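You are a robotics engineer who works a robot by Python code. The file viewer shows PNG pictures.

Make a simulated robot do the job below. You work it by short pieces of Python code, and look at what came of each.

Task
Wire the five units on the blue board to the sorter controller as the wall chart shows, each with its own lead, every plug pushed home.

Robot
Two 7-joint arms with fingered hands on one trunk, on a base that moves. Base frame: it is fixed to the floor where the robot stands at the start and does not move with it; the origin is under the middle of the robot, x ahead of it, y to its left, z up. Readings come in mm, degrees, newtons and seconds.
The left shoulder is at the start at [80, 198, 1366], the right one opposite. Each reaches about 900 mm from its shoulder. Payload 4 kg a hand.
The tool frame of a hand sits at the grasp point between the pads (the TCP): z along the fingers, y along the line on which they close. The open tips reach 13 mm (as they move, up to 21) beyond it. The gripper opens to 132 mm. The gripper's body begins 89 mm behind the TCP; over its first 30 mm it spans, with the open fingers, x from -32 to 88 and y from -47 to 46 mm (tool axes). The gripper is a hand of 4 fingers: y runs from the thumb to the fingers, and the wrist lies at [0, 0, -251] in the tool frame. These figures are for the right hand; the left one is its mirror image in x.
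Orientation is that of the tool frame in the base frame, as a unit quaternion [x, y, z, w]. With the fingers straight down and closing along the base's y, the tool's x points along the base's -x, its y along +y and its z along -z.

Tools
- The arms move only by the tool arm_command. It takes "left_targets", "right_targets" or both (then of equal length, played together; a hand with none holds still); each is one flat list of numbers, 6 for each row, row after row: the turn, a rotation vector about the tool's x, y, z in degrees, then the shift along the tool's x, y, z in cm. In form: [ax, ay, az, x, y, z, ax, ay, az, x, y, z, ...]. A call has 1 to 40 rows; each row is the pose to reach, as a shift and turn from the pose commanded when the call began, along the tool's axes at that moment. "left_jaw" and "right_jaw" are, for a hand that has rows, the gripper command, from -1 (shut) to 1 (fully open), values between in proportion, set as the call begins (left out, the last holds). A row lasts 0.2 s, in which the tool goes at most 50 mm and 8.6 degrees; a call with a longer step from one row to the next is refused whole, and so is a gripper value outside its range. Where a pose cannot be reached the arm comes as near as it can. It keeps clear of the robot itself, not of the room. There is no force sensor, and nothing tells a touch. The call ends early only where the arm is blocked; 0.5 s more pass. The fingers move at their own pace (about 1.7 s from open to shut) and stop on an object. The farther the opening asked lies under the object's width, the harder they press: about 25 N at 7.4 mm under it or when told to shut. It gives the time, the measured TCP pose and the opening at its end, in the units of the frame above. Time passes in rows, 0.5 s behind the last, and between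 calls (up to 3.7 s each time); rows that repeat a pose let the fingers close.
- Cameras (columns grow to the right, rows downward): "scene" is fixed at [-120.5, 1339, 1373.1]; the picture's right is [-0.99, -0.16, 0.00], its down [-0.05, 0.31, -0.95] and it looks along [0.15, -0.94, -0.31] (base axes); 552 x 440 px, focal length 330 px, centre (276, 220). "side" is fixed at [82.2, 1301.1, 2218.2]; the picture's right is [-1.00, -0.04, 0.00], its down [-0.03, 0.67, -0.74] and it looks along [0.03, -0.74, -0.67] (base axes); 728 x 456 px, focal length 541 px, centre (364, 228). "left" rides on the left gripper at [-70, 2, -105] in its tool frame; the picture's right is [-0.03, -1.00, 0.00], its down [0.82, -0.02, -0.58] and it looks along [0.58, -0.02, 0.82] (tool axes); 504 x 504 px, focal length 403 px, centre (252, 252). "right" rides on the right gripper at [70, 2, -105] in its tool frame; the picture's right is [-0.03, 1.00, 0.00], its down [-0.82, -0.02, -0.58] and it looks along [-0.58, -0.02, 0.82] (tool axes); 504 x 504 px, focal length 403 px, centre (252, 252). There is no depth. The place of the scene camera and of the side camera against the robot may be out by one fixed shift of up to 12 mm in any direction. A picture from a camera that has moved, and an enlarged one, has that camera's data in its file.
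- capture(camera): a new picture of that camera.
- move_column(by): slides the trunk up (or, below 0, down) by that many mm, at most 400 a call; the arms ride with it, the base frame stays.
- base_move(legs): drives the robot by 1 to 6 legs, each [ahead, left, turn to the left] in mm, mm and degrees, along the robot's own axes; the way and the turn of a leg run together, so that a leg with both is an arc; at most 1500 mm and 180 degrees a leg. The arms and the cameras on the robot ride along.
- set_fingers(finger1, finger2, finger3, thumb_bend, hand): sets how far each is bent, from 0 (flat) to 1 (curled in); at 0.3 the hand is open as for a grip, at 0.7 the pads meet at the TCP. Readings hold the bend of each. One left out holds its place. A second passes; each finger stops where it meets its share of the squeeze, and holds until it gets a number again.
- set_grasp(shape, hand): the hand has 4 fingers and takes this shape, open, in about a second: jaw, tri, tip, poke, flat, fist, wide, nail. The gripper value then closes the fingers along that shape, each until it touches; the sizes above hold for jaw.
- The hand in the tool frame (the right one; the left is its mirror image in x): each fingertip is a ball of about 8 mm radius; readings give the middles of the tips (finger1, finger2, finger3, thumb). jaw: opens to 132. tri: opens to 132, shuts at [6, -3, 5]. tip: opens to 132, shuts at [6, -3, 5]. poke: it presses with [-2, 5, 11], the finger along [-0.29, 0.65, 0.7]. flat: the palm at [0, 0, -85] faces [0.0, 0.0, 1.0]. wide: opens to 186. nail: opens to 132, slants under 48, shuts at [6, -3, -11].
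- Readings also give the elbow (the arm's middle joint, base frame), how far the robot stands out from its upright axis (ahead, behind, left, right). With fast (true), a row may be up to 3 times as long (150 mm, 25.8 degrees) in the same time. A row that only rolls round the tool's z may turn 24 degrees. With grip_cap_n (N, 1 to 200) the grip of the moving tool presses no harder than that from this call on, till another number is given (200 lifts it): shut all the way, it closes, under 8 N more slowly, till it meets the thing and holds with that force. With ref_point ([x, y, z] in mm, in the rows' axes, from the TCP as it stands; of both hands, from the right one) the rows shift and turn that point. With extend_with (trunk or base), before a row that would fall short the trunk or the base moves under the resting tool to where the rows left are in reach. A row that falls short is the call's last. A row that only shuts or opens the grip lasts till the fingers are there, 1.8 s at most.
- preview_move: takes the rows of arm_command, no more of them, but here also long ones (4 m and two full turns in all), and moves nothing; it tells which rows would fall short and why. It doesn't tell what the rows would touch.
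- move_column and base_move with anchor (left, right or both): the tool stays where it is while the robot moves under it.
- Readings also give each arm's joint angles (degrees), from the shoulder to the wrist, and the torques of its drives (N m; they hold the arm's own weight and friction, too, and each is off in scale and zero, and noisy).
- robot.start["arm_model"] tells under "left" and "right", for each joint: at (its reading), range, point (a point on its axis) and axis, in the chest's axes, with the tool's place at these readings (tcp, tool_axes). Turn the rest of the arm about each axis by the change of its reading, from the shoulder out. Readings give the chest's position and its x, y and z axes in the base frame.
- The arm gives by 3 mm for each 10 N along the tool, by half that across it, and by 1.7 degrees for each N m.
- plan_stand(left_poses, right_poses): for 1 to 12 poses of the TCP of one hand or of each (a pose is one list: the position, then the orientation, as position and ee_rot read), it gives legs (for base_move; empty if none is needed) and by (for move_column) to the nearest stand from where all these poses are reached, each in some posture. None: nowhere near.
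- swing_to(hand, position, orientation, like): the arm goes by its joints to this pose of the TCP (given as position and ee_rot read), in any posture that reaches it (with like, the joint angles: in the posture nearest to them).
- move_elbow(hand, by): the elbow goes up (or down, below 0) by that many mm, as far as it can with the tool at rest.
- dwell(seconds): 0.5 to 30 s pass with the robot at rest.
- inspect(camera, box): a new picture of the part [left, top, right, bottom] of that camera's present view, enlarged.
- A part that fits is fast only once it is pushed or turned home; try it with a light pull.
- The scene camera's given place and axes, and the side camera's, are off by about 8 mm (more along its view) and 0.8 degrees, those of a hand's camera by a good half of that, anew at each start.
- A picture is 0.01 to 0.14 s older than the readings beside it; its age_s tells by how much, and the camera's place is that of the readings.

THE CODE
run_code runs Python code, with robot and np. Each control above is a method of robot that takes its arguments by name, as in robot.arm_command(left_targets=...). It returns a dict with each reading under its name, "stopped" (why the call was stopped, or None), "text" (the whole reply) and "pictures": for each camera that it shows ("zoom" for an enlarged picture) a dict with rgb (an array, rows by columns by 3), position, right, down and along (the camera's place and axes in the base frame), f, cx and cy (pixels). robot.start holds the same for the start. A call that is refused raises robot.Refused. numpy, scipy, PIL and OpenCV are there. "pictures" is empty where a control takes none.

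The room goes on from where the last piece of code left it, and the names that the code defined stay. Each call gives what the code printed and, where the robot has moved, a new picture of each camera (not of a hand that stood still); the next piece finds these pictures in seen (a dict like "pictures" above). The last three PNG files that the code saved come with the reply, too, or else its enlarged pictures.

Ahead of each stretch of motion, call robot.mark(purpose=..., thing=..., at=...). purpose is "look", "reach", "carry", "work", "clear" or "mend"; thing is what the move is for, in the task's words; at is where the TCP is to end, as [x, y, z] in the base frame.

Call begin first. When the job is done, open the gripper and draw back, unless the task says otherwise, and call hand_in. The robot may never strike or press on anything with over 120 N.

Request:
begin()

```text
The code runs in /workdir/runs/start0.
clock: 0.0
left_position: [367.3, 127.0, 1025.1]
left_ee_rot: [0.0, 1.0, -0.001, 0.002]
left_gripper_width: 132.0
left_shape: jaw
left_bend: [0.3, 0.3, 0.3, 0.3]
left_fingertips: [[-17.8, 74.2, 5.2], [18.5, 74.3, 4.8], [18.2, -73.4, 5.1], [-18.0, -74.2, 4.8]]
left_joint angles: [-13.8, -52.1, 95.1, 75.3, 105.9, 163.9, -150.3]
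left_joint torques: [1.75, 4.41, 11.41, 5.93, -0.02, 0.03, 0.09]
left_elbow: [90.9, 195.3, 1162.2]
right_position: [358.8, -147.7, 1024.1]
right_ee_rot: [-0.001, 1.0, 0.001, 0.002]
right_gripper_width: 131.8
right_shape: jaw
right_bend: [0.3, 0.3, 0.3, 0.3]
right_fingertips: [[18.7, 73.8, 4.7], [-17.9, 74.6, 5.6], [-17.7, -73.7, 4.7], [18.1, -74.4, 4.5]]
right_joint angles: [-10.2, -55.5, 95.1, 78.7, 105.8, 163.9, 26.1]
right_joint torques: [0.49, 3.7, 12.0, 4.88, -0.09, -0.08, 0.11]
right_elbow: [74.1, -197.8, 1164.6]
trunk travel left (down, up): [-775.0, 65.0]
robot x, y, heading: [-0.9, -0.6, -0.1]
stands out: [462.0, 275.0, 295.0, 284.0]
chest position: [1.2, -1.0, 1365.6]
chest axes: [[1.0, 0.0, -0.0009], [0.0, 1.0, 0.0], [0.0009, 0.0, 1.0]]
at 0 s; pictures: scene, right, left, side
```

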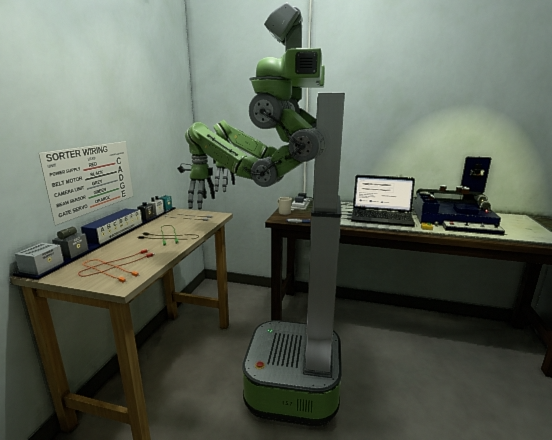

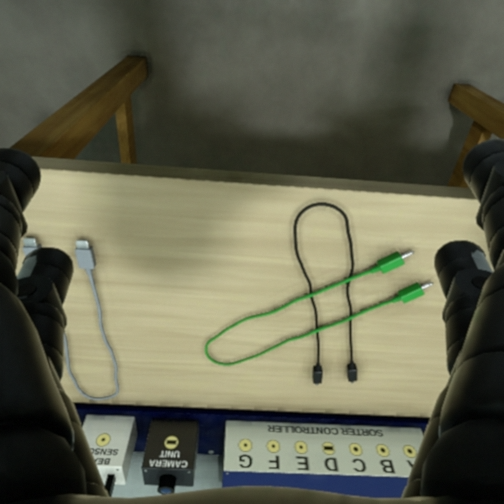

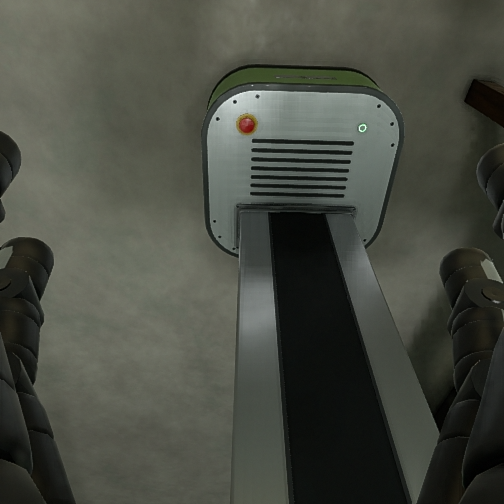

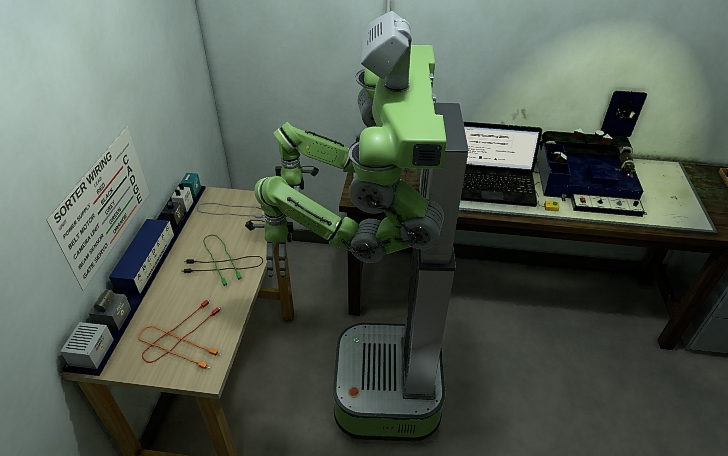

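```python
from PIL import Image
import json
def save(p,name):
    Image.fromarray(p['rgb']).save(name)
print(robot.start.keys())
for k,p in robot.start['pictures'].items():
    print(k,{a:b for a,b in p.items() if a!='rgb'})
print(robot.start['arm_model'])
r=robot.inspect(camera='scene',box=[30,130,150,230]); save(r['pictures']['zoom'],'a.png')
print({a:b for a,b in r['pictures']['zoom'].items() if a!='rgb'}, r['pictures']['zoom']['rgb'].shape)
r=robot.inspect(camera='scene',box=[5,180,125,290]); save(r['pictures']['zoom'],'b.png')
r=robot.inspect(camera='side',box=[40,160,300,420]); save(r['pictures']['zoom'],'c.png')
```

```text
dict_keys(['stopped', 'text', 'clock', 'left_position', 'left_ee_rot', 'left_gripper_width', 'left_shape', 'left_bend', 'left_fingertips', 'left_joint angles', 'left_joint torques', 'left_elbow', 'right_position', 'right_ee_rot', 'right_gripper_width', 'right_shape', 'right_bend', 'right_fingertips', 'right_joint angles', 'right_joint torques', 'right_elbow', 'trunk travel left (down, up)', 'robot x, y, heading', 'stands out', 'chest position', 'chest axes', 'pictures', 'arm_model'])
scene {'position': array([-120.5, 1339. , 1373.1]), 'right': array([-0.9877, -0.1566,  0.    ]), 'down': array([-0.0491,  0.3094, -0.9497]), 'along': array([ 0.1487, -0.9379, -0.3133]), 'f': 329.6, 'cx': 276.0, 'cy': 220.0, 'age_s': 0.023}
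right {'position': array([ 290.3, -145. , 1128.5]), 'right': array([2.560e-02, 9.997e-01, 9.000e-04]), 'down': array([ 0.8143, -0.0214,  0.5799]), 'along': array([ 0.5797, -0.0141, -0.8146]), 'f': 403.2, 'cx': 252.0, 'cy': 252.0, 'age_s': 0.034}
left {'position': array([ 436.1,  128.7, 1132.3]), 'right': array([ 0.0273, -0.9997,  0.0017]), 'down': array([-0.8183, -0.0214,  0.5744]), 'along': array([-0.5742, -0.0171, -0.8186]), 'f': 403.2, 'cx': 252.0, 'cy': 252.0, 'age_s': 0.027}
side {'position': array([  82.2, 1301.1, 2218.2]), 'right': array([-0.9993, -0.0376,  0.    ]), 'down': array([-0.0253,  0.672 , -0.7402]), 'along': array([ 0.0278, -0.7396, -0.6724]), 'f': 540.6, 'cx': 364.0, 'cy': 228.0, 'age_s': 0.026}
{'left': {'at': [-13.8, -52.15, 95.11, 75.34, 105.89, 163.86, -150.31], 'range': [[-107.0, 107.0], [-66.0, 124.0], [-26.0, 95.0], [2.0, 147.0], [-164.0, 164.0], [-164.0, 164.0], [-172.0, 172.0]], 'point': [[78.7, 197.6, 100.2], [78.8, 197.6, 0.2], [-49.9, 229.2, -103.0], [87.0, 195.6, -201.2], [187.0, 171.0, -186.5], [364.3, 127.5, -88.0], [364.7, 127.3, -158.0]], 'axis': [[-0.0009, 0.0, 1.0], [-0.2386, -0.9711, -0.0002], [-0.2386, -0.9711, -0.0002], [-0.2386, -0.9711, -0.0002], [-0.8546, 0.21, -0.475], [-0.7551, 0.4295, 0.4954], [-0.0052, 0.0021, 1.0]], 'slides': [False, False, False, False, False, False, False], 'tcp': [365.6, 126.9, -339.3], 'tool_axes': [[-1.0, -0.0006, -0.0052], [-0.0005, 1.0, -0.0021], [0.0052, -0.0021, -1.0]]}, 'right': {'at': [-10.23, -55.51, 95.11, 78.7, 105.84, 163.87, 26.07], 'range': [[-107.0, 107.0], [-66.0, 124.0], [-26.0, 95.0], [2.0, 147.0], [-164.0, 164.0], [-164.0, 164.0], [-172.0, 172.0]], 'point': [[78.7, -197.5, 100.3], [78.8, -197.5, 0.2], [-57.3, -222.1, -95.0], [75.4, -198.1, -201.3], [176.8, -179.8, -186.7], [356.5, -147.4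, -88.2], [356.9, -147.3, -158.1]], 'axis': [[0.0009, 0.0, -1.0], [0.1777, -0.9841, 0.0002], [0.1777, -0.9841, 0.0002], [0.1777, -0.9841, 0.0002], [0.8661, 0.1564, 0.4748], [0.7805, 0.381, -0.4957], [0.0052, 0.001, -1.0]], 'slides': [False, False, False, False, False, False, False], 'tcp': [357.8, -147.1, -339.5], 'tool_axes': [[-1.0, 0.0002, -0.0052], [0.0002, 1.0, 0.001], [0.0052, 0.001, -1.0]]}}
{'position': array([-120.5, 1339. , 1373.1]), 'right': array([-0.9877, -0.1566,  0.    ]), 'down': array([-0.0491,  0.3094, -0.9497]), 'along': array([ 0.1487, -0.9379, -0.3133]), 'f': 1450.2, 'cx': 1094.4, 'cy': 396.0, 'age_s': 0.023} (440, 552, 3)
at 0 s; pictures: a.png, b.png, c.png
```

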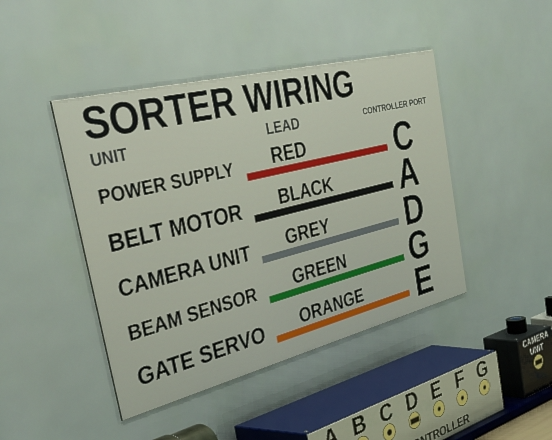

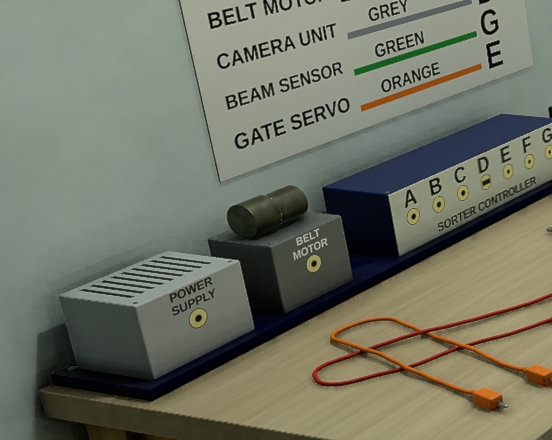

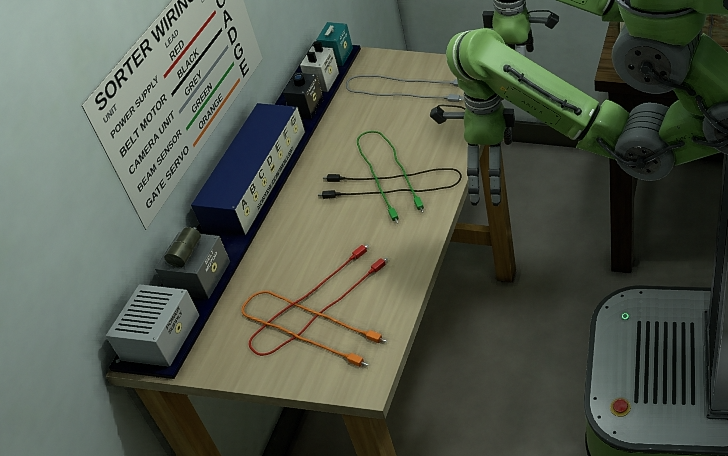

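```python
Z={}
def zoom(cam,box,name):
    r=robot.inspect(camera=cam,box=box); p=r['pictures']['zoom']; save(p,name+'.png'); Z[name]=p; return p
zoom('right',[210,340,430,504],'a')
zoom('right',[0,220,210,504],'b')
zoom('right',[290,220,450,390],'c')
```

```text
at 0 s; pictures: a.png, b.png, c.png
```

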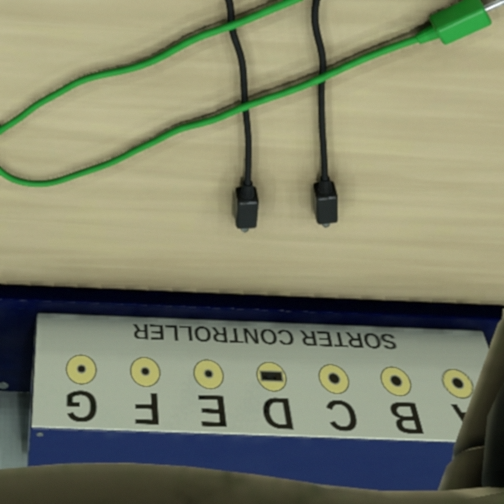

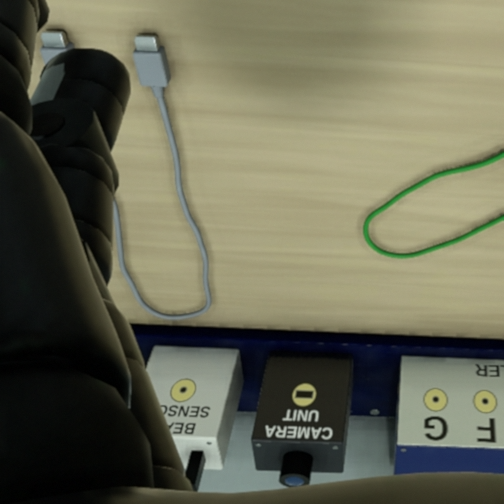

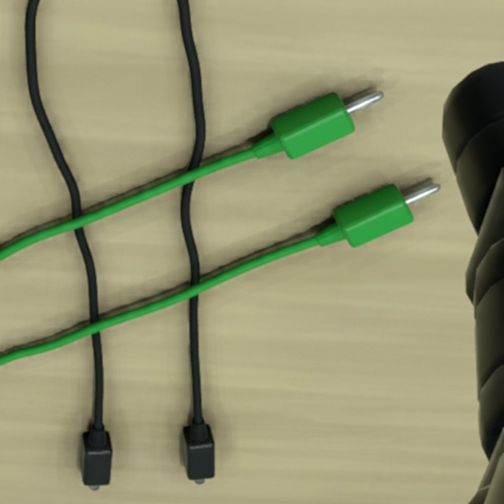

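```python
zoom('right',[10,220,110,290],'a')
zoom('right',[290,425,370,475],'b')
zoom('right',[85,410,205,480],'c')
```

```text
at 0 s; pictures: a.png, b.png, c.png
```

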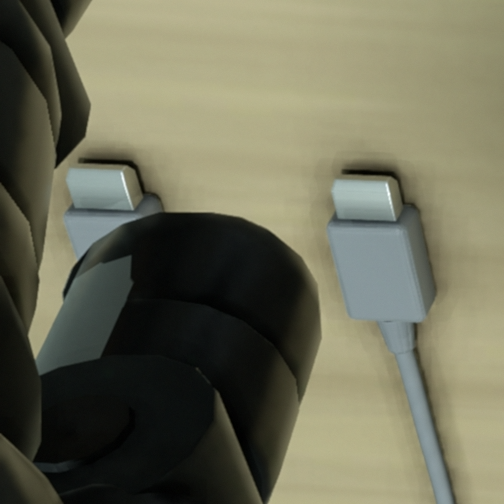

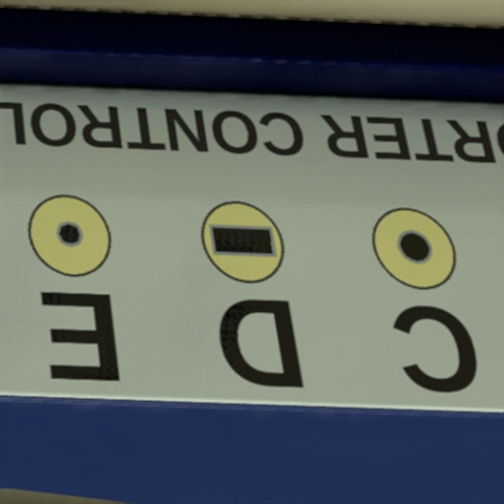

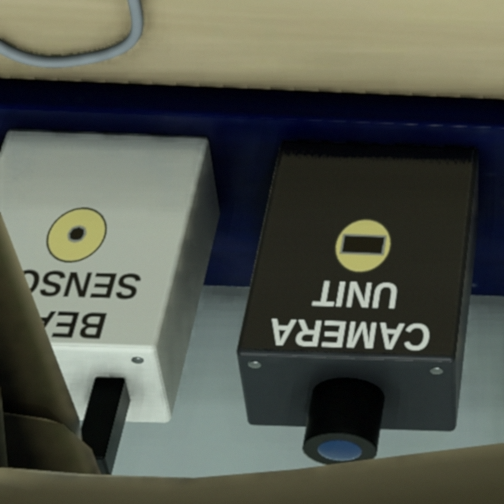

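```python
zoom('side',[120,280,240,380],'a')
zoom('side',[170,220,280,300],'b')
zoom('side',[150,160,280,240],'c')
```

```text
at 0 s; pictures: a.png, b.png, c.png
```

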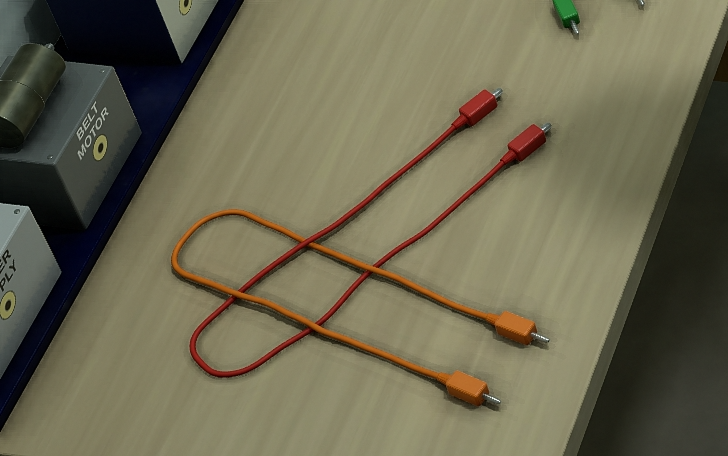

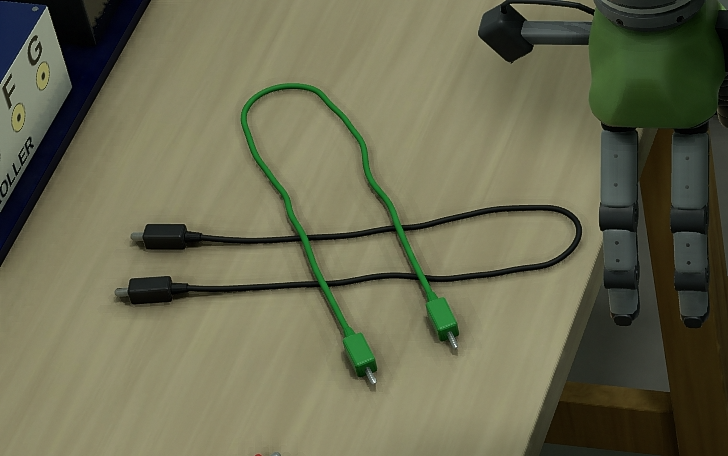

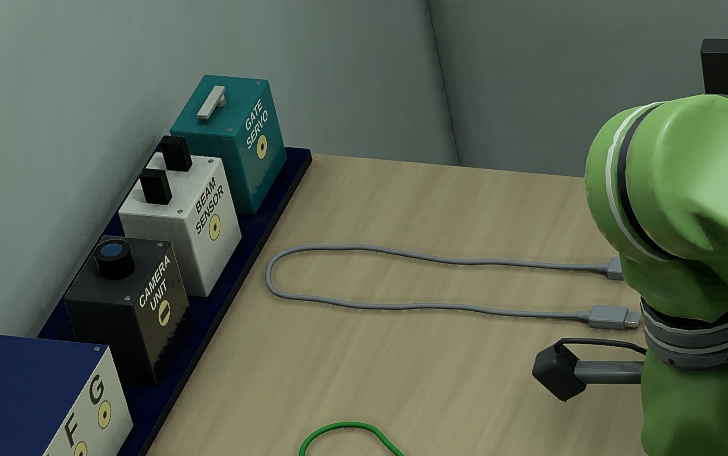

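```python
import cv2
from scipy.spatial.transform import Rotation as Rot
from scipy.optimize import least_squares
np.set_printoptions(precision=2,suppress=True,linewidth=160)
def ray(p,u,v):
    d=p['along']+p['right']*(u-p['cx'])/p['f']+p['down']*(v-p['cy'])/p['f']
    return np.array(p['position'],float),d/np.linalg.norm(d)
def proj(p,X):
    d=np.array(X,float)-p['position']; z=d@p['along']
    return np.array([p['cx']+p['f']*(d@p['right'])/z,p['cy']+p['f']*(d@p['down'])/z]).T
def tri(rays):
    A=np.zeros((3,3));b=np.zeros(3)
    for o,d in rays:
        M=np.eye(3)-np.outer(d,d);A+=M;b+=M@o
    X=np.linalg.solve(A,b)
    return X,[np.linalg.norm(np.cross(X-o,d)) for o,d in rays]
def onz(p,u,v,z):
    o,d=ray(p,u,v);return o+d*(z-o[2])/d[2]
def rings(p,minA=60):
    hsv=cv2.cvtColor(p['rgb'],cv2.COLOR_RGB2HSV)
    m=((hsv[...,0]>18)&(hsv[...,0]<36)&(hsv[...,1]>95)&(hsv[...,2]>100)).astype(np.uint8)
    cs,_=cv2.findContours(m,cv2.RETR_EXTERNAL,cv2.CHAIN_APPROX_NONE)
    out=[]
    for c in cs:
        if len(c)<10 or cv2.contourArea(c)<minA: continue
        e=cv2.fitEllipse(cv2.convexHull(c)) if len(cv2.convexHull(c))>5 else None
        if e is None: continue
        out.append((round(e[0][0]+.5,1),round(e[0][1]+.5,1),round(e[1][0],1),round(e[1][1],1),round(cv2.contourArea(c)/(np.pi*e[1][0]*e[1][1]/4),2)))
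    return sorted(out)
for nm,cam,box in [('sc1','scene',[20,195,130,280]),('sc2','scene',[85,180,190,250]),('sd1','side',[60,270,170,370]),('sd2','side',[110,180,230,300]),('r1','right',[230,400,430,490]),('r2','right',[70,400,250,490])]:
    p=zoom(cam,box,nm); print(nm,rings(p))
```

```text
sc1 [(148.3, 330.9, 19.2, 24.1, 0.86), (293.2, 262.0, 17.1, 20.3, 0.78), (418.3, 202.6, 14.2, 18.9, 0.77), (450.0, 187.9, 13.7, 17.9, 0.76), (480.6, 173.2, 12.3, 18.7, 0.72), (536.9, 146.7, 12.3, 16.5, 0.71)]
sc2 [(96.4, 320.0, 14.8, 19.5, 0.76), (129.8, 304.5, 14.9, 17.7, 0.77), (161.4, 289.5, 14.5, 17.5, 0.73), (220.8, 261.8, 13.3, 17.4, 0.65), (248.8, 248.3, 11.9, 16.1, 0.72), (275.0, 236.2, 11.7, 16.1, 0.68)]
sd1 [(303.9, 350.8, 11.1, 23.7, 0.35)]
sd2 []
r1 [(39.0, 356.1, 26.7, 27.4, 0.95), (109.5, 358.8, 25.5, 28.3, 0.95), (179.2, 361.5, 24.7, 28.8, 0.95), (249.4, 372.0, 9.7, 19.9, 0.48), (316.9, 366.7, 23.0, 30.5, 0.95), (385.1, 369.1, 22.7, 31.4, 0.95), (453.3, 371.8, 21.5, 32.6, 0.94)]
r2 [(93.1, 324.6, 26.9, 36.0, 0.95), (282.2, 342.4, 8.1, 26.1, 0.72), (286.2, 320.1, 6.6, 24.1, 0.63), (491.8, 339.7, 30.0, 32.1, 0.88)]
at 0 s; pictures: sd2.png, r1.png, r2.png
```

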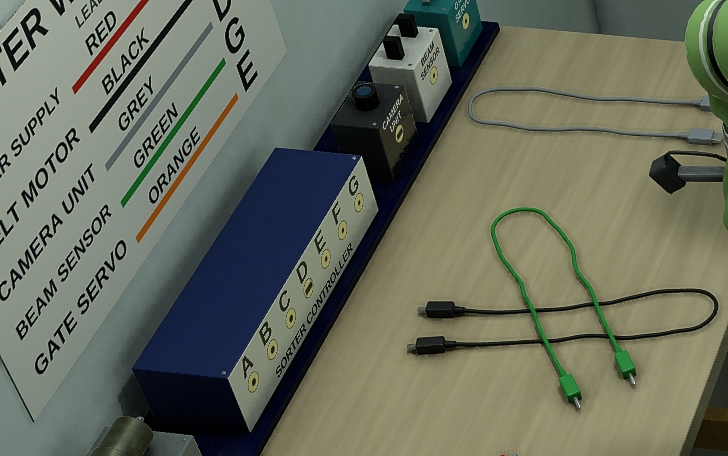

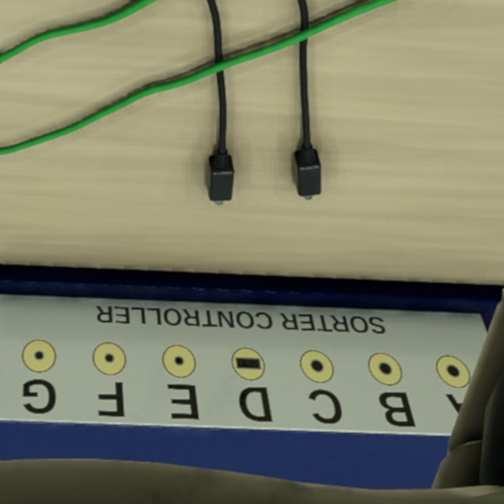

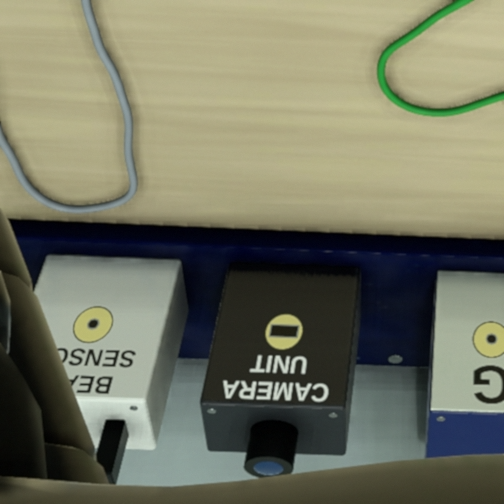

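```python
obs={
'A':[('r1',453.3,371.8),('sc2',96.4,320.0),('sd2',253.5,381.5)],
'B':[('r1',385.1,369.1),('sc2',129.8,304.5),('sd2',272,350)],
'C':[('r1',316.9,366.7),('sc2',161.4,289.5),('sd2',290.5,318)],
'E':[('r1',179.2,361.5),('sc2',220.8,261.8),('sd2',326,259)],
'F':[('r1',109.5,358.8),('sc2',248.8,248.3),('sd2',343,230)],
'G':[('r1',39.0,356.1),('sc2',275,236.2),('sd2',359.5,202.5)],
}
for k,o in obs.items():
    R=[ray(Z[n],u,v) for n,u,v in o]
    print(k,*tri(R), tri(R[:2]), tri(R[1:]), tri([R[0],R[2]]))
Image.fromarray(Z['sc1']['rgb']).save('a.png');Image.fromarray(Z['sc2']['rgb']).save('b.png');Image.fromarray(Z['sd1']['rgb']).save('c.png')
```

```text
A [887.23  69.87 828.34] [np.float64(15.21072607206643), np.float64(11.668338576962503), np.float64(11.600774033579821)] (array([874.98,  69.13, 830.41]), [np.float64(10.994557527370109), np.float64(10.994557527370288)]) (array([888.27,  72.47, 838.08]), [np.float64(8.538030135875129), np.float64(8.538030135875543)]) (array([896.04,  72.01, 817.36]), [np.float64(10.579198196448004), np.float64(10.579198196448269)])
B [883.58  29.81 828.05] [np.float64(15.133004971605393), np.float64(12.184172195391062), np.float64(11.93322301564457)] (array([870.56,  29.34, 830.6 ]), [np.float64(10.97626451559041), np.float64(10.976264515590092)]) (array([883.98,  33.4 , 838.37]), [np.float64(9.10458410881668), np.float64(9.1045841088165)]) (array([893.42,  31.53, 816.25]), [np.float64(10.309614348080165), np.float64(10.309614348080567)])
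C [879.63 -10.48 828.35] [np.float64(15.313943906970467), np.float64(12.133894154563553), np.float64(11.987466706902456)] (array([866.15, -10.2 , 831.04]), [np.float64(11.013490112045798), np.float64(11.013490112045634)]) (array([880.35,  -7.28, 838.44]), [np.float64(9.053748312253424), np.float64(9.053748312253214)]) (array([889.9 ,  -9.44, 816.2 ]), [np.float64(10.444692073939496), np.float64(10.444692073939475)])
E [871.56 -90.57 828.26] [np.float64(15.094371044621736), np.float64(12.69006544414094), np.float64(12.12192920204945)] (array([856.92, -89.07, 831.81]), [np.float64(10.958829666063478), np.float64(10.958829666063513)]) (array([871.19, -85.52, 839.29]), [np.float64(9.534812666830556), np.float64(9.534812666830689)]) (array([883.51, -91.12, 814.6 ]), [np.float64(9.813092413894807), np.float64(9.8130924138947)])
F [ 867.33 -130.92  828.64] [np.float64(15.334623569959138), np.float64(12.997577440028698), np.float64(12.32231405591775)] (array([ 851.89, -128.5 ,  832.61]), [np.float64(11.124695416940327), np.float64(11.124695416940318)]) (array([ 866.78, -125.36,  840.03]), [np.float64(9.750408969863216), np.float64(9.750408969863068)]) (array([ 880.21, -132.51,  814.07]), [np.float64(9.797864573463572), np.float64(9.797864573463796)])
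G [ 863.7  -171.34  828.27] [np.float64(15.174920657192612), np.float64(13.089942394370391), np.float64(12.1739275082874)] (array([ 847.83, -168.01,  832.64]), [np.float64(11.079393678613316), np.float64(11.079393678613085)]) (array([ 862.65, -164.83,  840.06]), [np.float64(9.744396891366138), np.float64(9.744396891366241)]) (array([ 877.32, -174.11,  812.94]), [np.float64(9.40593153247559), np.float64(9.405931532475442)])
at 0 s; pictures: a.png, b.png, c.png
```

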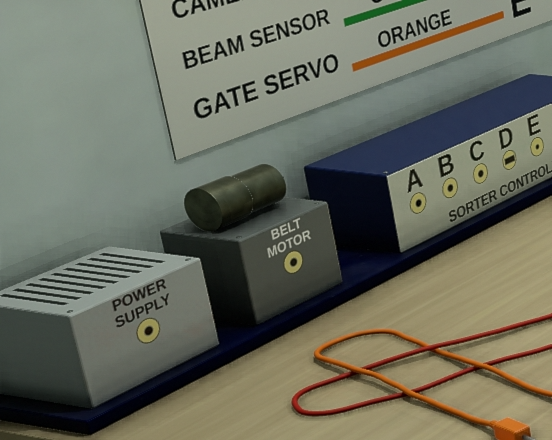

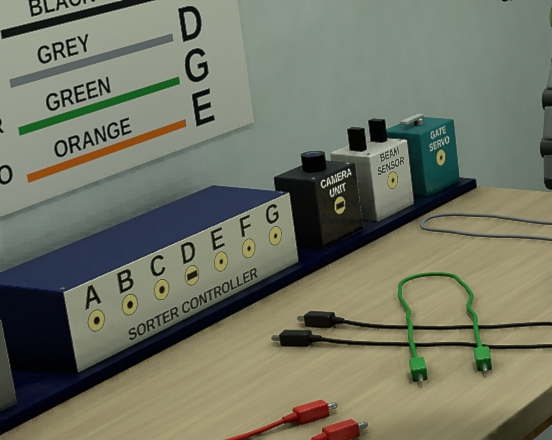

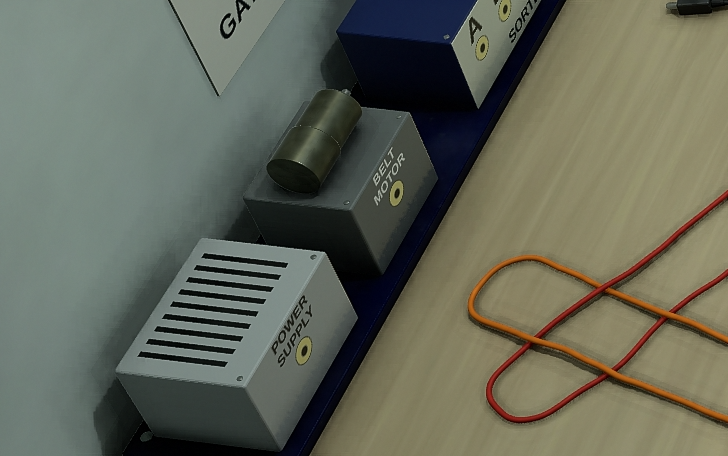

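```python
p=zoom('scene',[170,150,240,215],'scH')
p2=zoom('side',[235,160,335,290],'sdH')
p3=zoom('side',[135,315,195,370],'sdX')
def tips_world(r,h):
    R=Rot.from_quat(r[h+'_ee_rot']); return R.apply(np.array(r[h+'_fingertips']))+np.array(r[h+'_position'])
for h in ['left','right']:
    T=tips_world(robot.start,h); print(T); print(proj(p,T)); print(proj(p2,T))
```

```text
[[ 385.12  201.19 1019.82]
 [ 348.82  201.29 1020.08]
 [ 349.12   53.59 1020.07]
 [ 385.32   52.79 1020.52]]
[[184.64 400.16]
 [246.19 402.64]
 [333.97 336.18]
 [278.69 332.84]]
[[336.64 401.87]
 [378.69 402.92]
 [400.95 284.14]
 [361.67 282.15]]
[[ 339.97  -73.93 1019.47]
 [ 376.57  -73.05 1018.72]
 [ 376.67 -221.35 1019.32]
 [ 340.87 -222.13 1019.38]]
[[410.26 290.01]
 [357.73 289.4 ]
 [422.66 242.05]
 [469.88 243.39]]
[[427.78 193.7 ]
 [389.97 193.94]
 [409.47  98.62]
 [444.42  98.93]]
at 0 s; pictures: scH.png, sdH.png, sdX.png
```

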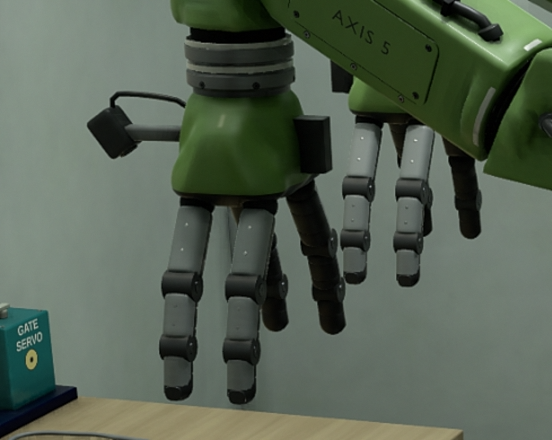

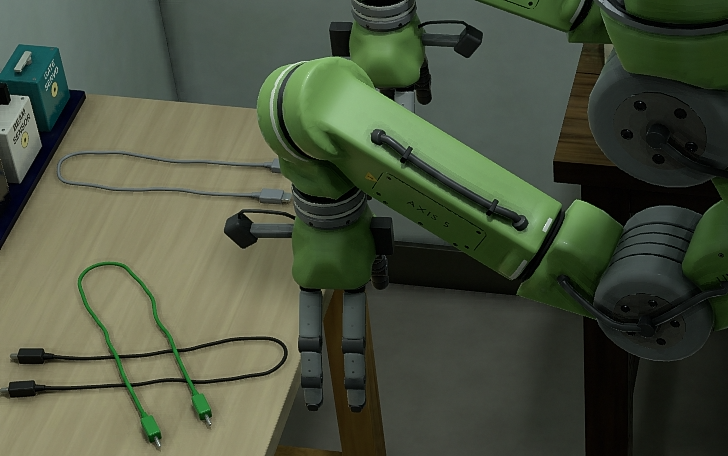

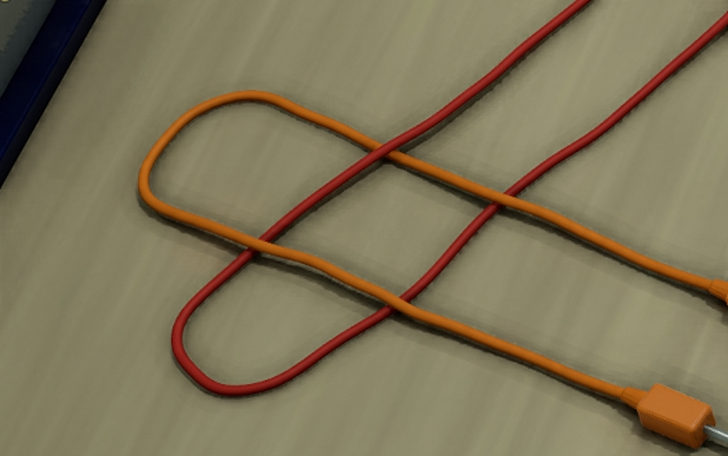

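```python
for nm,cam,box in [('sdO','side',[185,335,225,375]),('sdR','side',[190,292,230,322]),('sdG','side',[180,250,250,295])]:
    zoom(cam,box,nm)
```

```text
at 0 s; pictures: sdO.png, sdR.png, sdG.png
```

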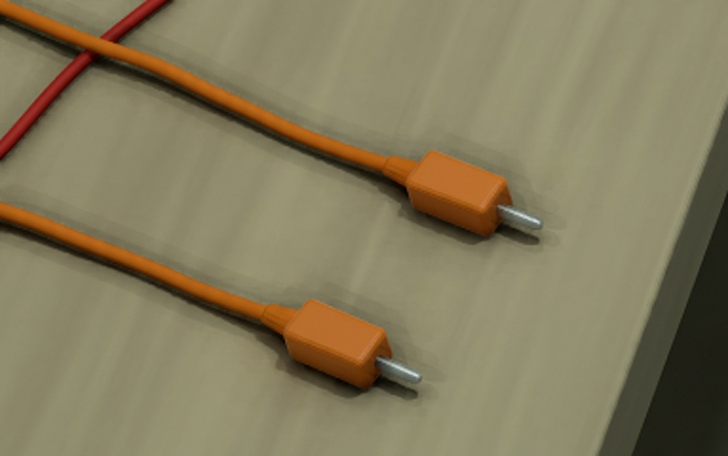

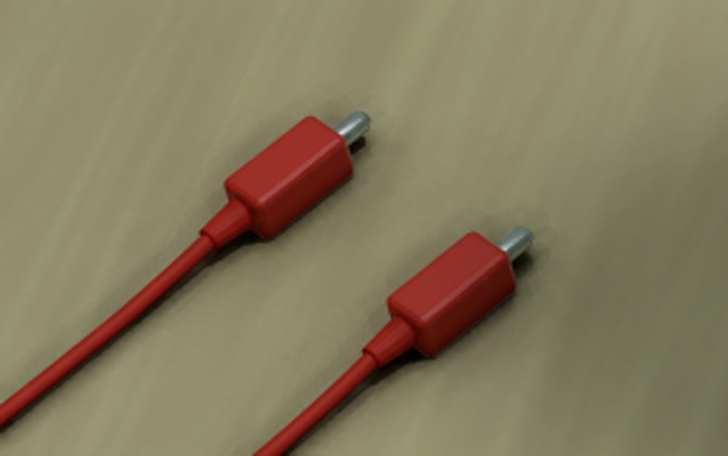

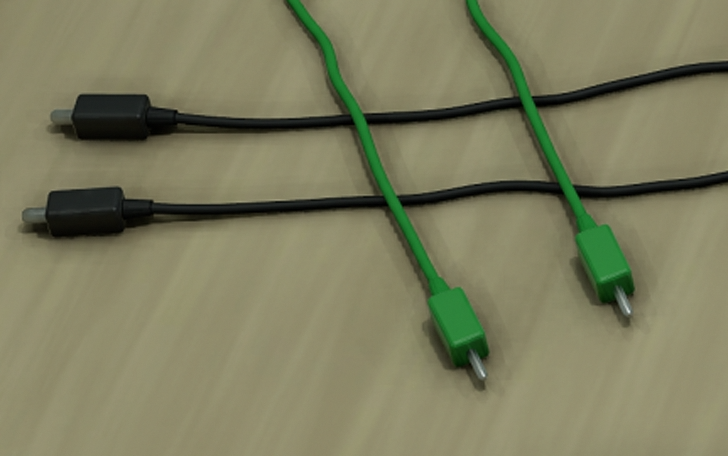

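```python
for nm,cam,box in [('scO','scene',[100,245,160,290]),('scG','scene',[130,220,190,255]),('scY','scene',[160,200,230,230])]:
    zoom(cam,box,nm)
```

```text
at 0 s; pictures: scO.png, scG.png, scY.png
```

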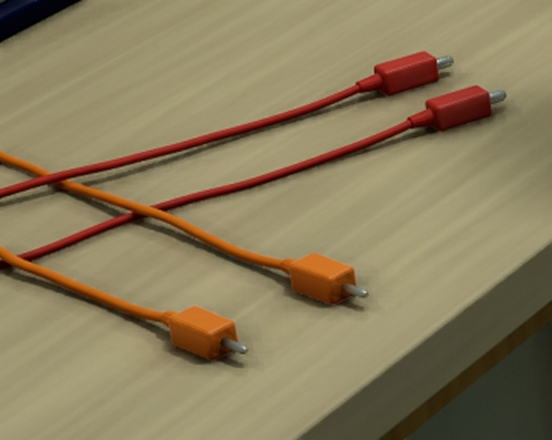

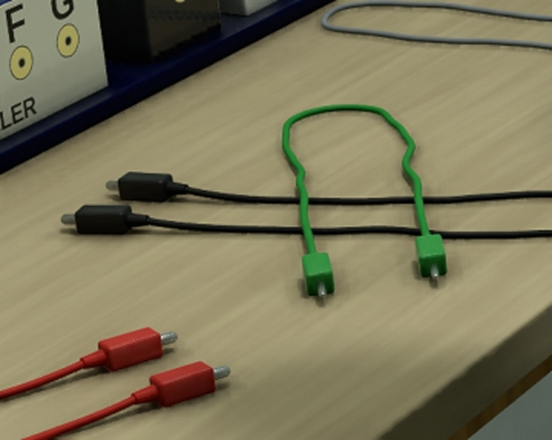

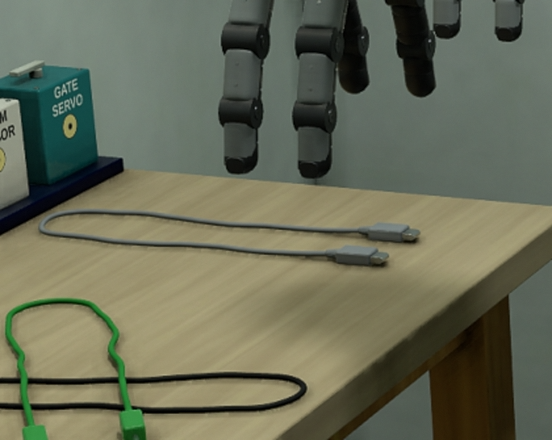

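```python
def zq(cam,box,name):
    r=robot.inspect(camera=cam,box=box); p=r['pictures']['zoom']; p['cam']=cam; Z[name]=p; return p
zq('right',[290,220,450,390],'rG'); zq('right',[10,220,110,290],'rY'); zq('side',[150,160,280,240],'sdY'); zq('side',[170,220,280,300],'sdG2');zq('side',[120,280,240,380],'sdRO')
for n,p in Z.items():
    if 'cam' not in p: p['cam']={'sc':'scene','sd':'side'}.get(n[:2],'right')
def corr(p,c):
    # c: shift (3, camera axes, mm), rot (3, deg, camera axes)
    M=np.array([p['right'],p['down'],p['along']],float).T
    U,_,Vt=np.linalg.svd(M); M=U@Vt
    q=dict(p); q['position']=np.array(p['position'],float)+M@c[:3]
    M2=M@Rot.from_rotvec(np.radians(c[3:6])).as_matrix()
    q['right'],q['down'],q['along']=M2.T
    return q
OBS={k:list(v) for k,v in obs.items()}
OBS.update({
'D':[('r1',248.3,364),('sc2',191.8,275.3),('sd2',308.5,288.5)],
'cam':[('r2',284,331),('sc2',340,205.5),('sdY',164.5,313)],
'beam':[('r2',93.1,324.6),('sc2',393,180),('sdY',215,227.5)],
'gate':[('sc2',441,157.5),('sdY',262.5,147),('scY',70,126.5)],
'belt':[('sc1',293.2,262),('sd1',396.5,193)],
'pow':[('sc1',148.3,330.9),('sd1',304,351)],
'g1t':[('rG',382,95),('sdG',629,315),('scG',435,281)],
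'g2t':[('rG',439,186.5),('sdG',483.5,379),('scG',322,299)],
'g1b':[('rG',256,151),('sdG',582,214)],
'g2b':[('rG',319,238),('sdG',435,278)],
'k1t':[('rG',95,486),('sdG',52,117),('scG',107,185)],
'k2t':[('rG',200,480),('sdG',23,215.5),('scG',62,219)],
'k1b':[('rG',98,427),('sdG',177,117),('scG',187,188)],
'k2b':[('rG',197,422),('sdG',152,208),('scG',149,219.5)],
'o1t':[('sdO',541,224.5),('scO',367,293.5)],
'o2t':[('sdO',420,379),('scO',246,349.5)],
'o1b':[('sdO',386,166),('scO',281,264.5)],
'o2b':[('sdO',263,313),('scO',163,317)],
'r1t':[('sdR',366,118),('scO',452,61)],
'r2t':[('sdR',529,233),('scO',505,95)],
'r1b':[('sdR',207,239),('scO',359,87)],
'r2b':[('sdR',370,356),('scO',410,122)],
'y1b':[('rY',403,351),('scY',329,253.5),('sdY',577,315.5)],
'y2b':[('scY',360,230.5),('sdY',597,267.5)],
'y1t':[('rY',364,183),('scY',388,258)],
'y2t':[('rY',101,172),('scY',419,235)],
})
TL=tips_world(robot.start,'left');TR=tips_world(robot.start,'right')
FIX=[(TL[0],'scH',178.5,388),(TL[1],'scH',242,391),(TL[2],'scH',333,322),(TL[3],'scH',274,319),(TR[0],'scH',408,276),(TR[1],'scH',355,274),(TR[3],'scH',470,228),(TL[0],'sdH',314,401),(TL[1],'sdH',356,402)]
CAMS=['scene','side','right','left']
SIG={'scene':[10,10,14,.7,.7,.7],'side':[10,10,14,.7,.7,.7],'right':[3,3,4,.35,.35,.35],'left':[3,3,4,.35,.35,.35]}
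def BA(extra=None,verbose=True):
    names=list(OBS)
    X0=np.array([tri([ray(Z[n],u,v) for n,u,v in OBS[k]])[0] for k in names])
    def unpack(x): return {c:x[6*i:6*i+6] for i,c in enumerate(CAMS)},dict(zip(names,x[24:].reshape(-1,3)))
    def res(x,tag=False):
        C,P=unpack(x); out=[]; tags=[]
        Q={}
        def q(n):
            if n not in Q: Q[n]=corr(Z[n],C[Z[n]['cam']])
            return Q[n]
        for k in names:
            for n,u,v in OBS[k]:
                p=q(n); d=np.linalg.norm(P[k]-p['position'])
                e=(proj(p,P[k])-[u,v])*d/p['f']/0.6; out+=list(e); tags+=[(k,n)]*2
        for X,n,u,v in FIX:
            p=q(n); d=np.linalg.norm(X-p['position']); out+=list((proj(p,X)-[u,v])*d/p['f']/2.0); tags+=[('fix',n)]*2
        for c in CAMS: out+=list(C[c]/SIG[c]); tags+=[('prior',c)]*6
        if extra is not None:
            e=list(extra(P)); out+=e; tags+=[('extra','')]*len(e)
        return (np.array(out),tags) if tag else np.array(out)
    s=least_squares(res,np.r_[np.zeros(24),X0.ravel()],loss='soft_l1',f_scale=2)
    C,P=unpack(s.x); r,t=res(s.x,True)
    if verbose:
        for c in CAMS: print(c,C[c])
        print('rms',np.sqrt(np.mean(r**2)),[(t[i],round(r[i],1)) for i in np.argsort(-abs(r))[:8]])
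    return C,P
def extra(P):
    zs=np.array([P[k][2] for k in 'ABCDEFG']); e=list((zs-zs.mean())/0.3)
    zs=np.array([P[k][2] for k in ['g1t','g2t','o1t','o2t','k1t','k2t','r1t','r2t']]); e+=list((zs-zs.mean())/1.0)
    return e
CC,PP=BA(extra)
for k,v in PP.items(): print(k,v)
print(np.linalg.norm(PP['A']-PP['G'])/6)
```

```text
scene [-2.06 -3.86 15.74 -0.37  0.05 -0.52]
side [2.06 2.88 4.7  0.05 0.59 0.01]
right [-1.26  0.5  -4.74 -0.43 -0.06  0.09]
left [ 0. -0.  0.  0.  0.  0.]
rms 0.5237064919556333 [(('g2b', 'rG'), np.float64(2.1)), (('g1b', 'rG'), np.float64(1.9)), (('k2b', 'sdG'), np.float64(-1.6)), (('y1b', 'scY'), np.float64(-1.6)), (('g1t', 'scG'), np.float64(-1.6)), (('g2b', 'sdG'), np.float64(1.4)), (('g1b', 'sdG'), np.float64(1.4)), (('g2t', 'scG'), np.float64(-1.3))]
A [873.92  68.2  827.11]
B [870.04  28.52 827.01]
C [866.05 -11.46 827.12]
E [857.65 -90.77 827.12]
F [ 853.44 -130.84  827.25]
G [ 849.49 -170.69  827.16]
D [861.79 -50.97 827.09]
cam [ 838.85 -275.47  827.19]
beam [ 828.98 -370.05  827.76]
gate [ 818.9  -463.2   828.56]
belt [888.75 207.   825.87]
pow [902.44 341.65 825.17]
g1t [544.66  20.12 783.28]
g2t [588.94  51.05 783.07]
g1b [568.03 -22.96 787.58]
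g2b [613.58   8.52 786.42]
k1t [771.44 -68.03 783.78]
k2t [768.16 -19.06 783.8 ]
k1b [726.37 -69.6  784.61]
k2b [723.72 -25.43 784.27]
o1t [547.05 329.21 784.52]
o2t [568.31 378.9  784.53]
o1b [593.98 312.86 785.3 ]
o2b [615.57 360.24 784.54]
r1t [632.96 109.45 783.93]
r2t [588.89 141.22 784.1 ]
r1b [659.4  145.47 784.35]
r2b [615.39 177.38 784.94]
y1b [ 565.51 -333.45  784.37]
y2b [ 560.97 -385.49  785.34]
y1t [ 519.63 -329.08  785.68]
y2t [ 515.51 -382.36  785.76]
40.022133749479906
at 0 s; pictures: 031_zoom.png, 032_zoom.png, 033_zoom.png
```

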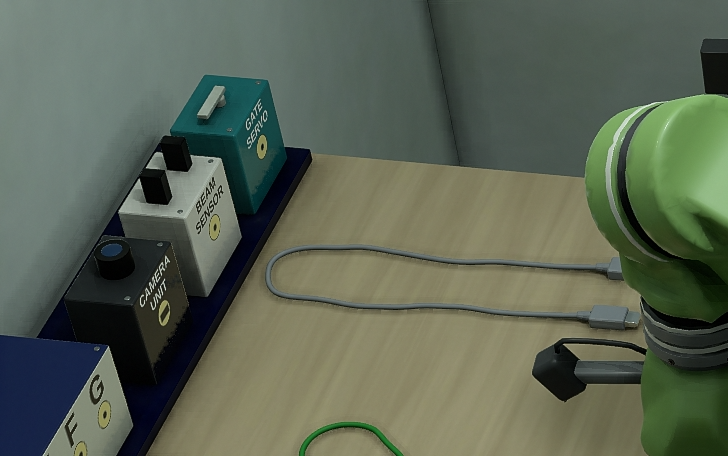

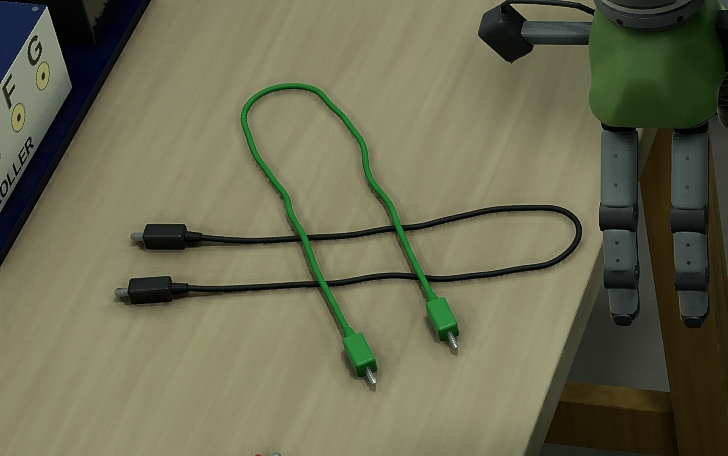

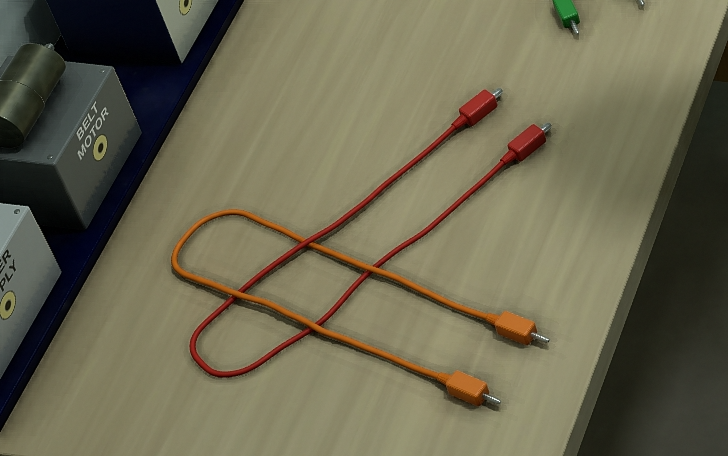

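```python
def cp(p,cam=None): return corr(p,CC[cam or p['cam']])
def ortho(p,x0,x1,y0,y1,z,s=1.0,grid=50):
    # image: up = +x, left = +y
    H=int((x1-x0)*s);W=int((y1-y0)*s)
    xs=x1-(np.arange(H)+.5)/s; ys=y1-(np.arange(W)+.5)/s
    Yg,Xg=np.meshgrid(ys,xs); P=np.stack([Xg,Yg,np.full_like(Xg,z)],-1).reshape(-1,3)
    uv=proj(p,P).reshape(H,W,2).astype(np.float32)-.5
    im=cv2.remap(p['rgb'],uv[...,0],uv[...,1],cv2.INTER_CUBIC)
    if grid:
        ov=im.copy()
        for x in np.arange(np.ceil(x0/grid)*grid,x1,grid):
            r=int((x1-x)*s); cv2.line(ov,(0,r),(W,r),(255,255,255),1); cv2.putText(im,str(int(x)),(2,r-2),0,.4,(255,255,0),1); cv2.putText(ov,str(int(x)),(2,r-2),0,.4,(255,255,0),1)
        for y in np.arange(np.ceil(y0/grid)*grid,y1,grid):
            c=int((y1-y)*s); cv2.line(ov,(c,0),(c,H),(255,255,255),1); cv2.putText(im,str(int(y)),(c+2,12),0,.4,(255,255,0),1); cv2.putText(ov,str(int(y)),(c+2,12),0,.4,(255,255,0),1)
        im=cv2.addWeighted(im,.75,ov,.25,0)
    return im
p=cp(zq('side',[50,170,300,420],'sdAll'))
Image.fromarray(ortho(p,430,1000,-560,480,779,1.2)).save('a.png')
# plug sizes
p=cp(Z['sdO'])
for z in (791,): print([onz(p,u,v,z) for u,v in [(430,151),(504,178),(484,209),(408,181)]])
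p=cp(Z['sdR'])
for z in (791,): print([onz(p,u,v,z) for u,v in [(310,116),(343,139),(257,206),(224,183)]])
p=cp(Z['rY'])
for z in (786,): print([onz(p,u,v,z) for u,v in [(329,222),(403,224),(424,320),(349,318)]])
# face plane measurements
def onplane(p,u,v,P0,n):
    o,d=ray(p,u,v); return o+d*((np.array(P0)-o)@n)/(d@n)
yawB=np.radians(-5.83); NB=np.array([np.cos(yawB),np.sin(yawB),0]); LB=np.array([-NB[1],NB[0],0])
p=cp(Z['sc2'])
print('ctrl',[onplane(p,u,v,PP['D'],NB) for u,v in [(64,291),(77,371),(291,192),(298,262),(355,165),(413,141),(453,117)]])
p=cp(Z['sc1'])
print('left',[onplane(p,u,v,PP['D'],NB) for u,v in [(72,316),(92,406),(200,258),(240,238),(327,202)]])
for k in ['pow','belt','A','G','cam','beam','gate']: print(k,(PP[k]-PP['D'])@NB,(PP[k]-PP['D'])@LB)
```

```text
[array([580.75, 311.19, 791.  ]), array([558.4 , 319.27, 791.  ]), array([561.53, 329.46, 791.  ]), array([584.41, 321.15, 791.  ])]
[array([642.85, 115.21, 791.  ]), array([633.86, 121.57, 791.  ]), array([648.22, 141.35, 791.  ]), array([657.18, 135.09, 791.  ])]
[array([ 529.44, -338.99,  786.  ]), array([ 530.39, -323.65,  786.  ]), array([ 555.91, -325.82,  786.  ]), array([ 554.9 , -341.92,  786.  ])]
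ctrl [array([876.9 ,  96.99, 863.76]), array([877.01,  98.03, 791.44]), array([ 846.38, -201.88,  863.53]), array([ 846.68, -198.95,  790.44]), array([ 835.59, -307.54,  862.5 ]), array([ 824.72, -414.04,  860.94]), array([ 816.37, -495.86,  868.27])]
left [array([907.29, 394.65, 861.43]), array([907.45, 396.21, 790.27]), array([896.43, 288.27, 862.8 ]), array([892.62, 251.  , 864.75]), array([883.75, 164.13, 863.12])]
pow 0.5581406266214456 394.71742734877654
belt 0.6130423358025779 259.37029842445963
A -0.03652299278314739 119.78467171816693
G -0.0767690413550588 -120.34812244472464
cam -0.01470307277032773 -225.67318424849825
beam -0.22911350909987768 -320.76770231746013
gate -0.8002468213548574 -414.45592810627505
at 0 s; pictures: a.png
```

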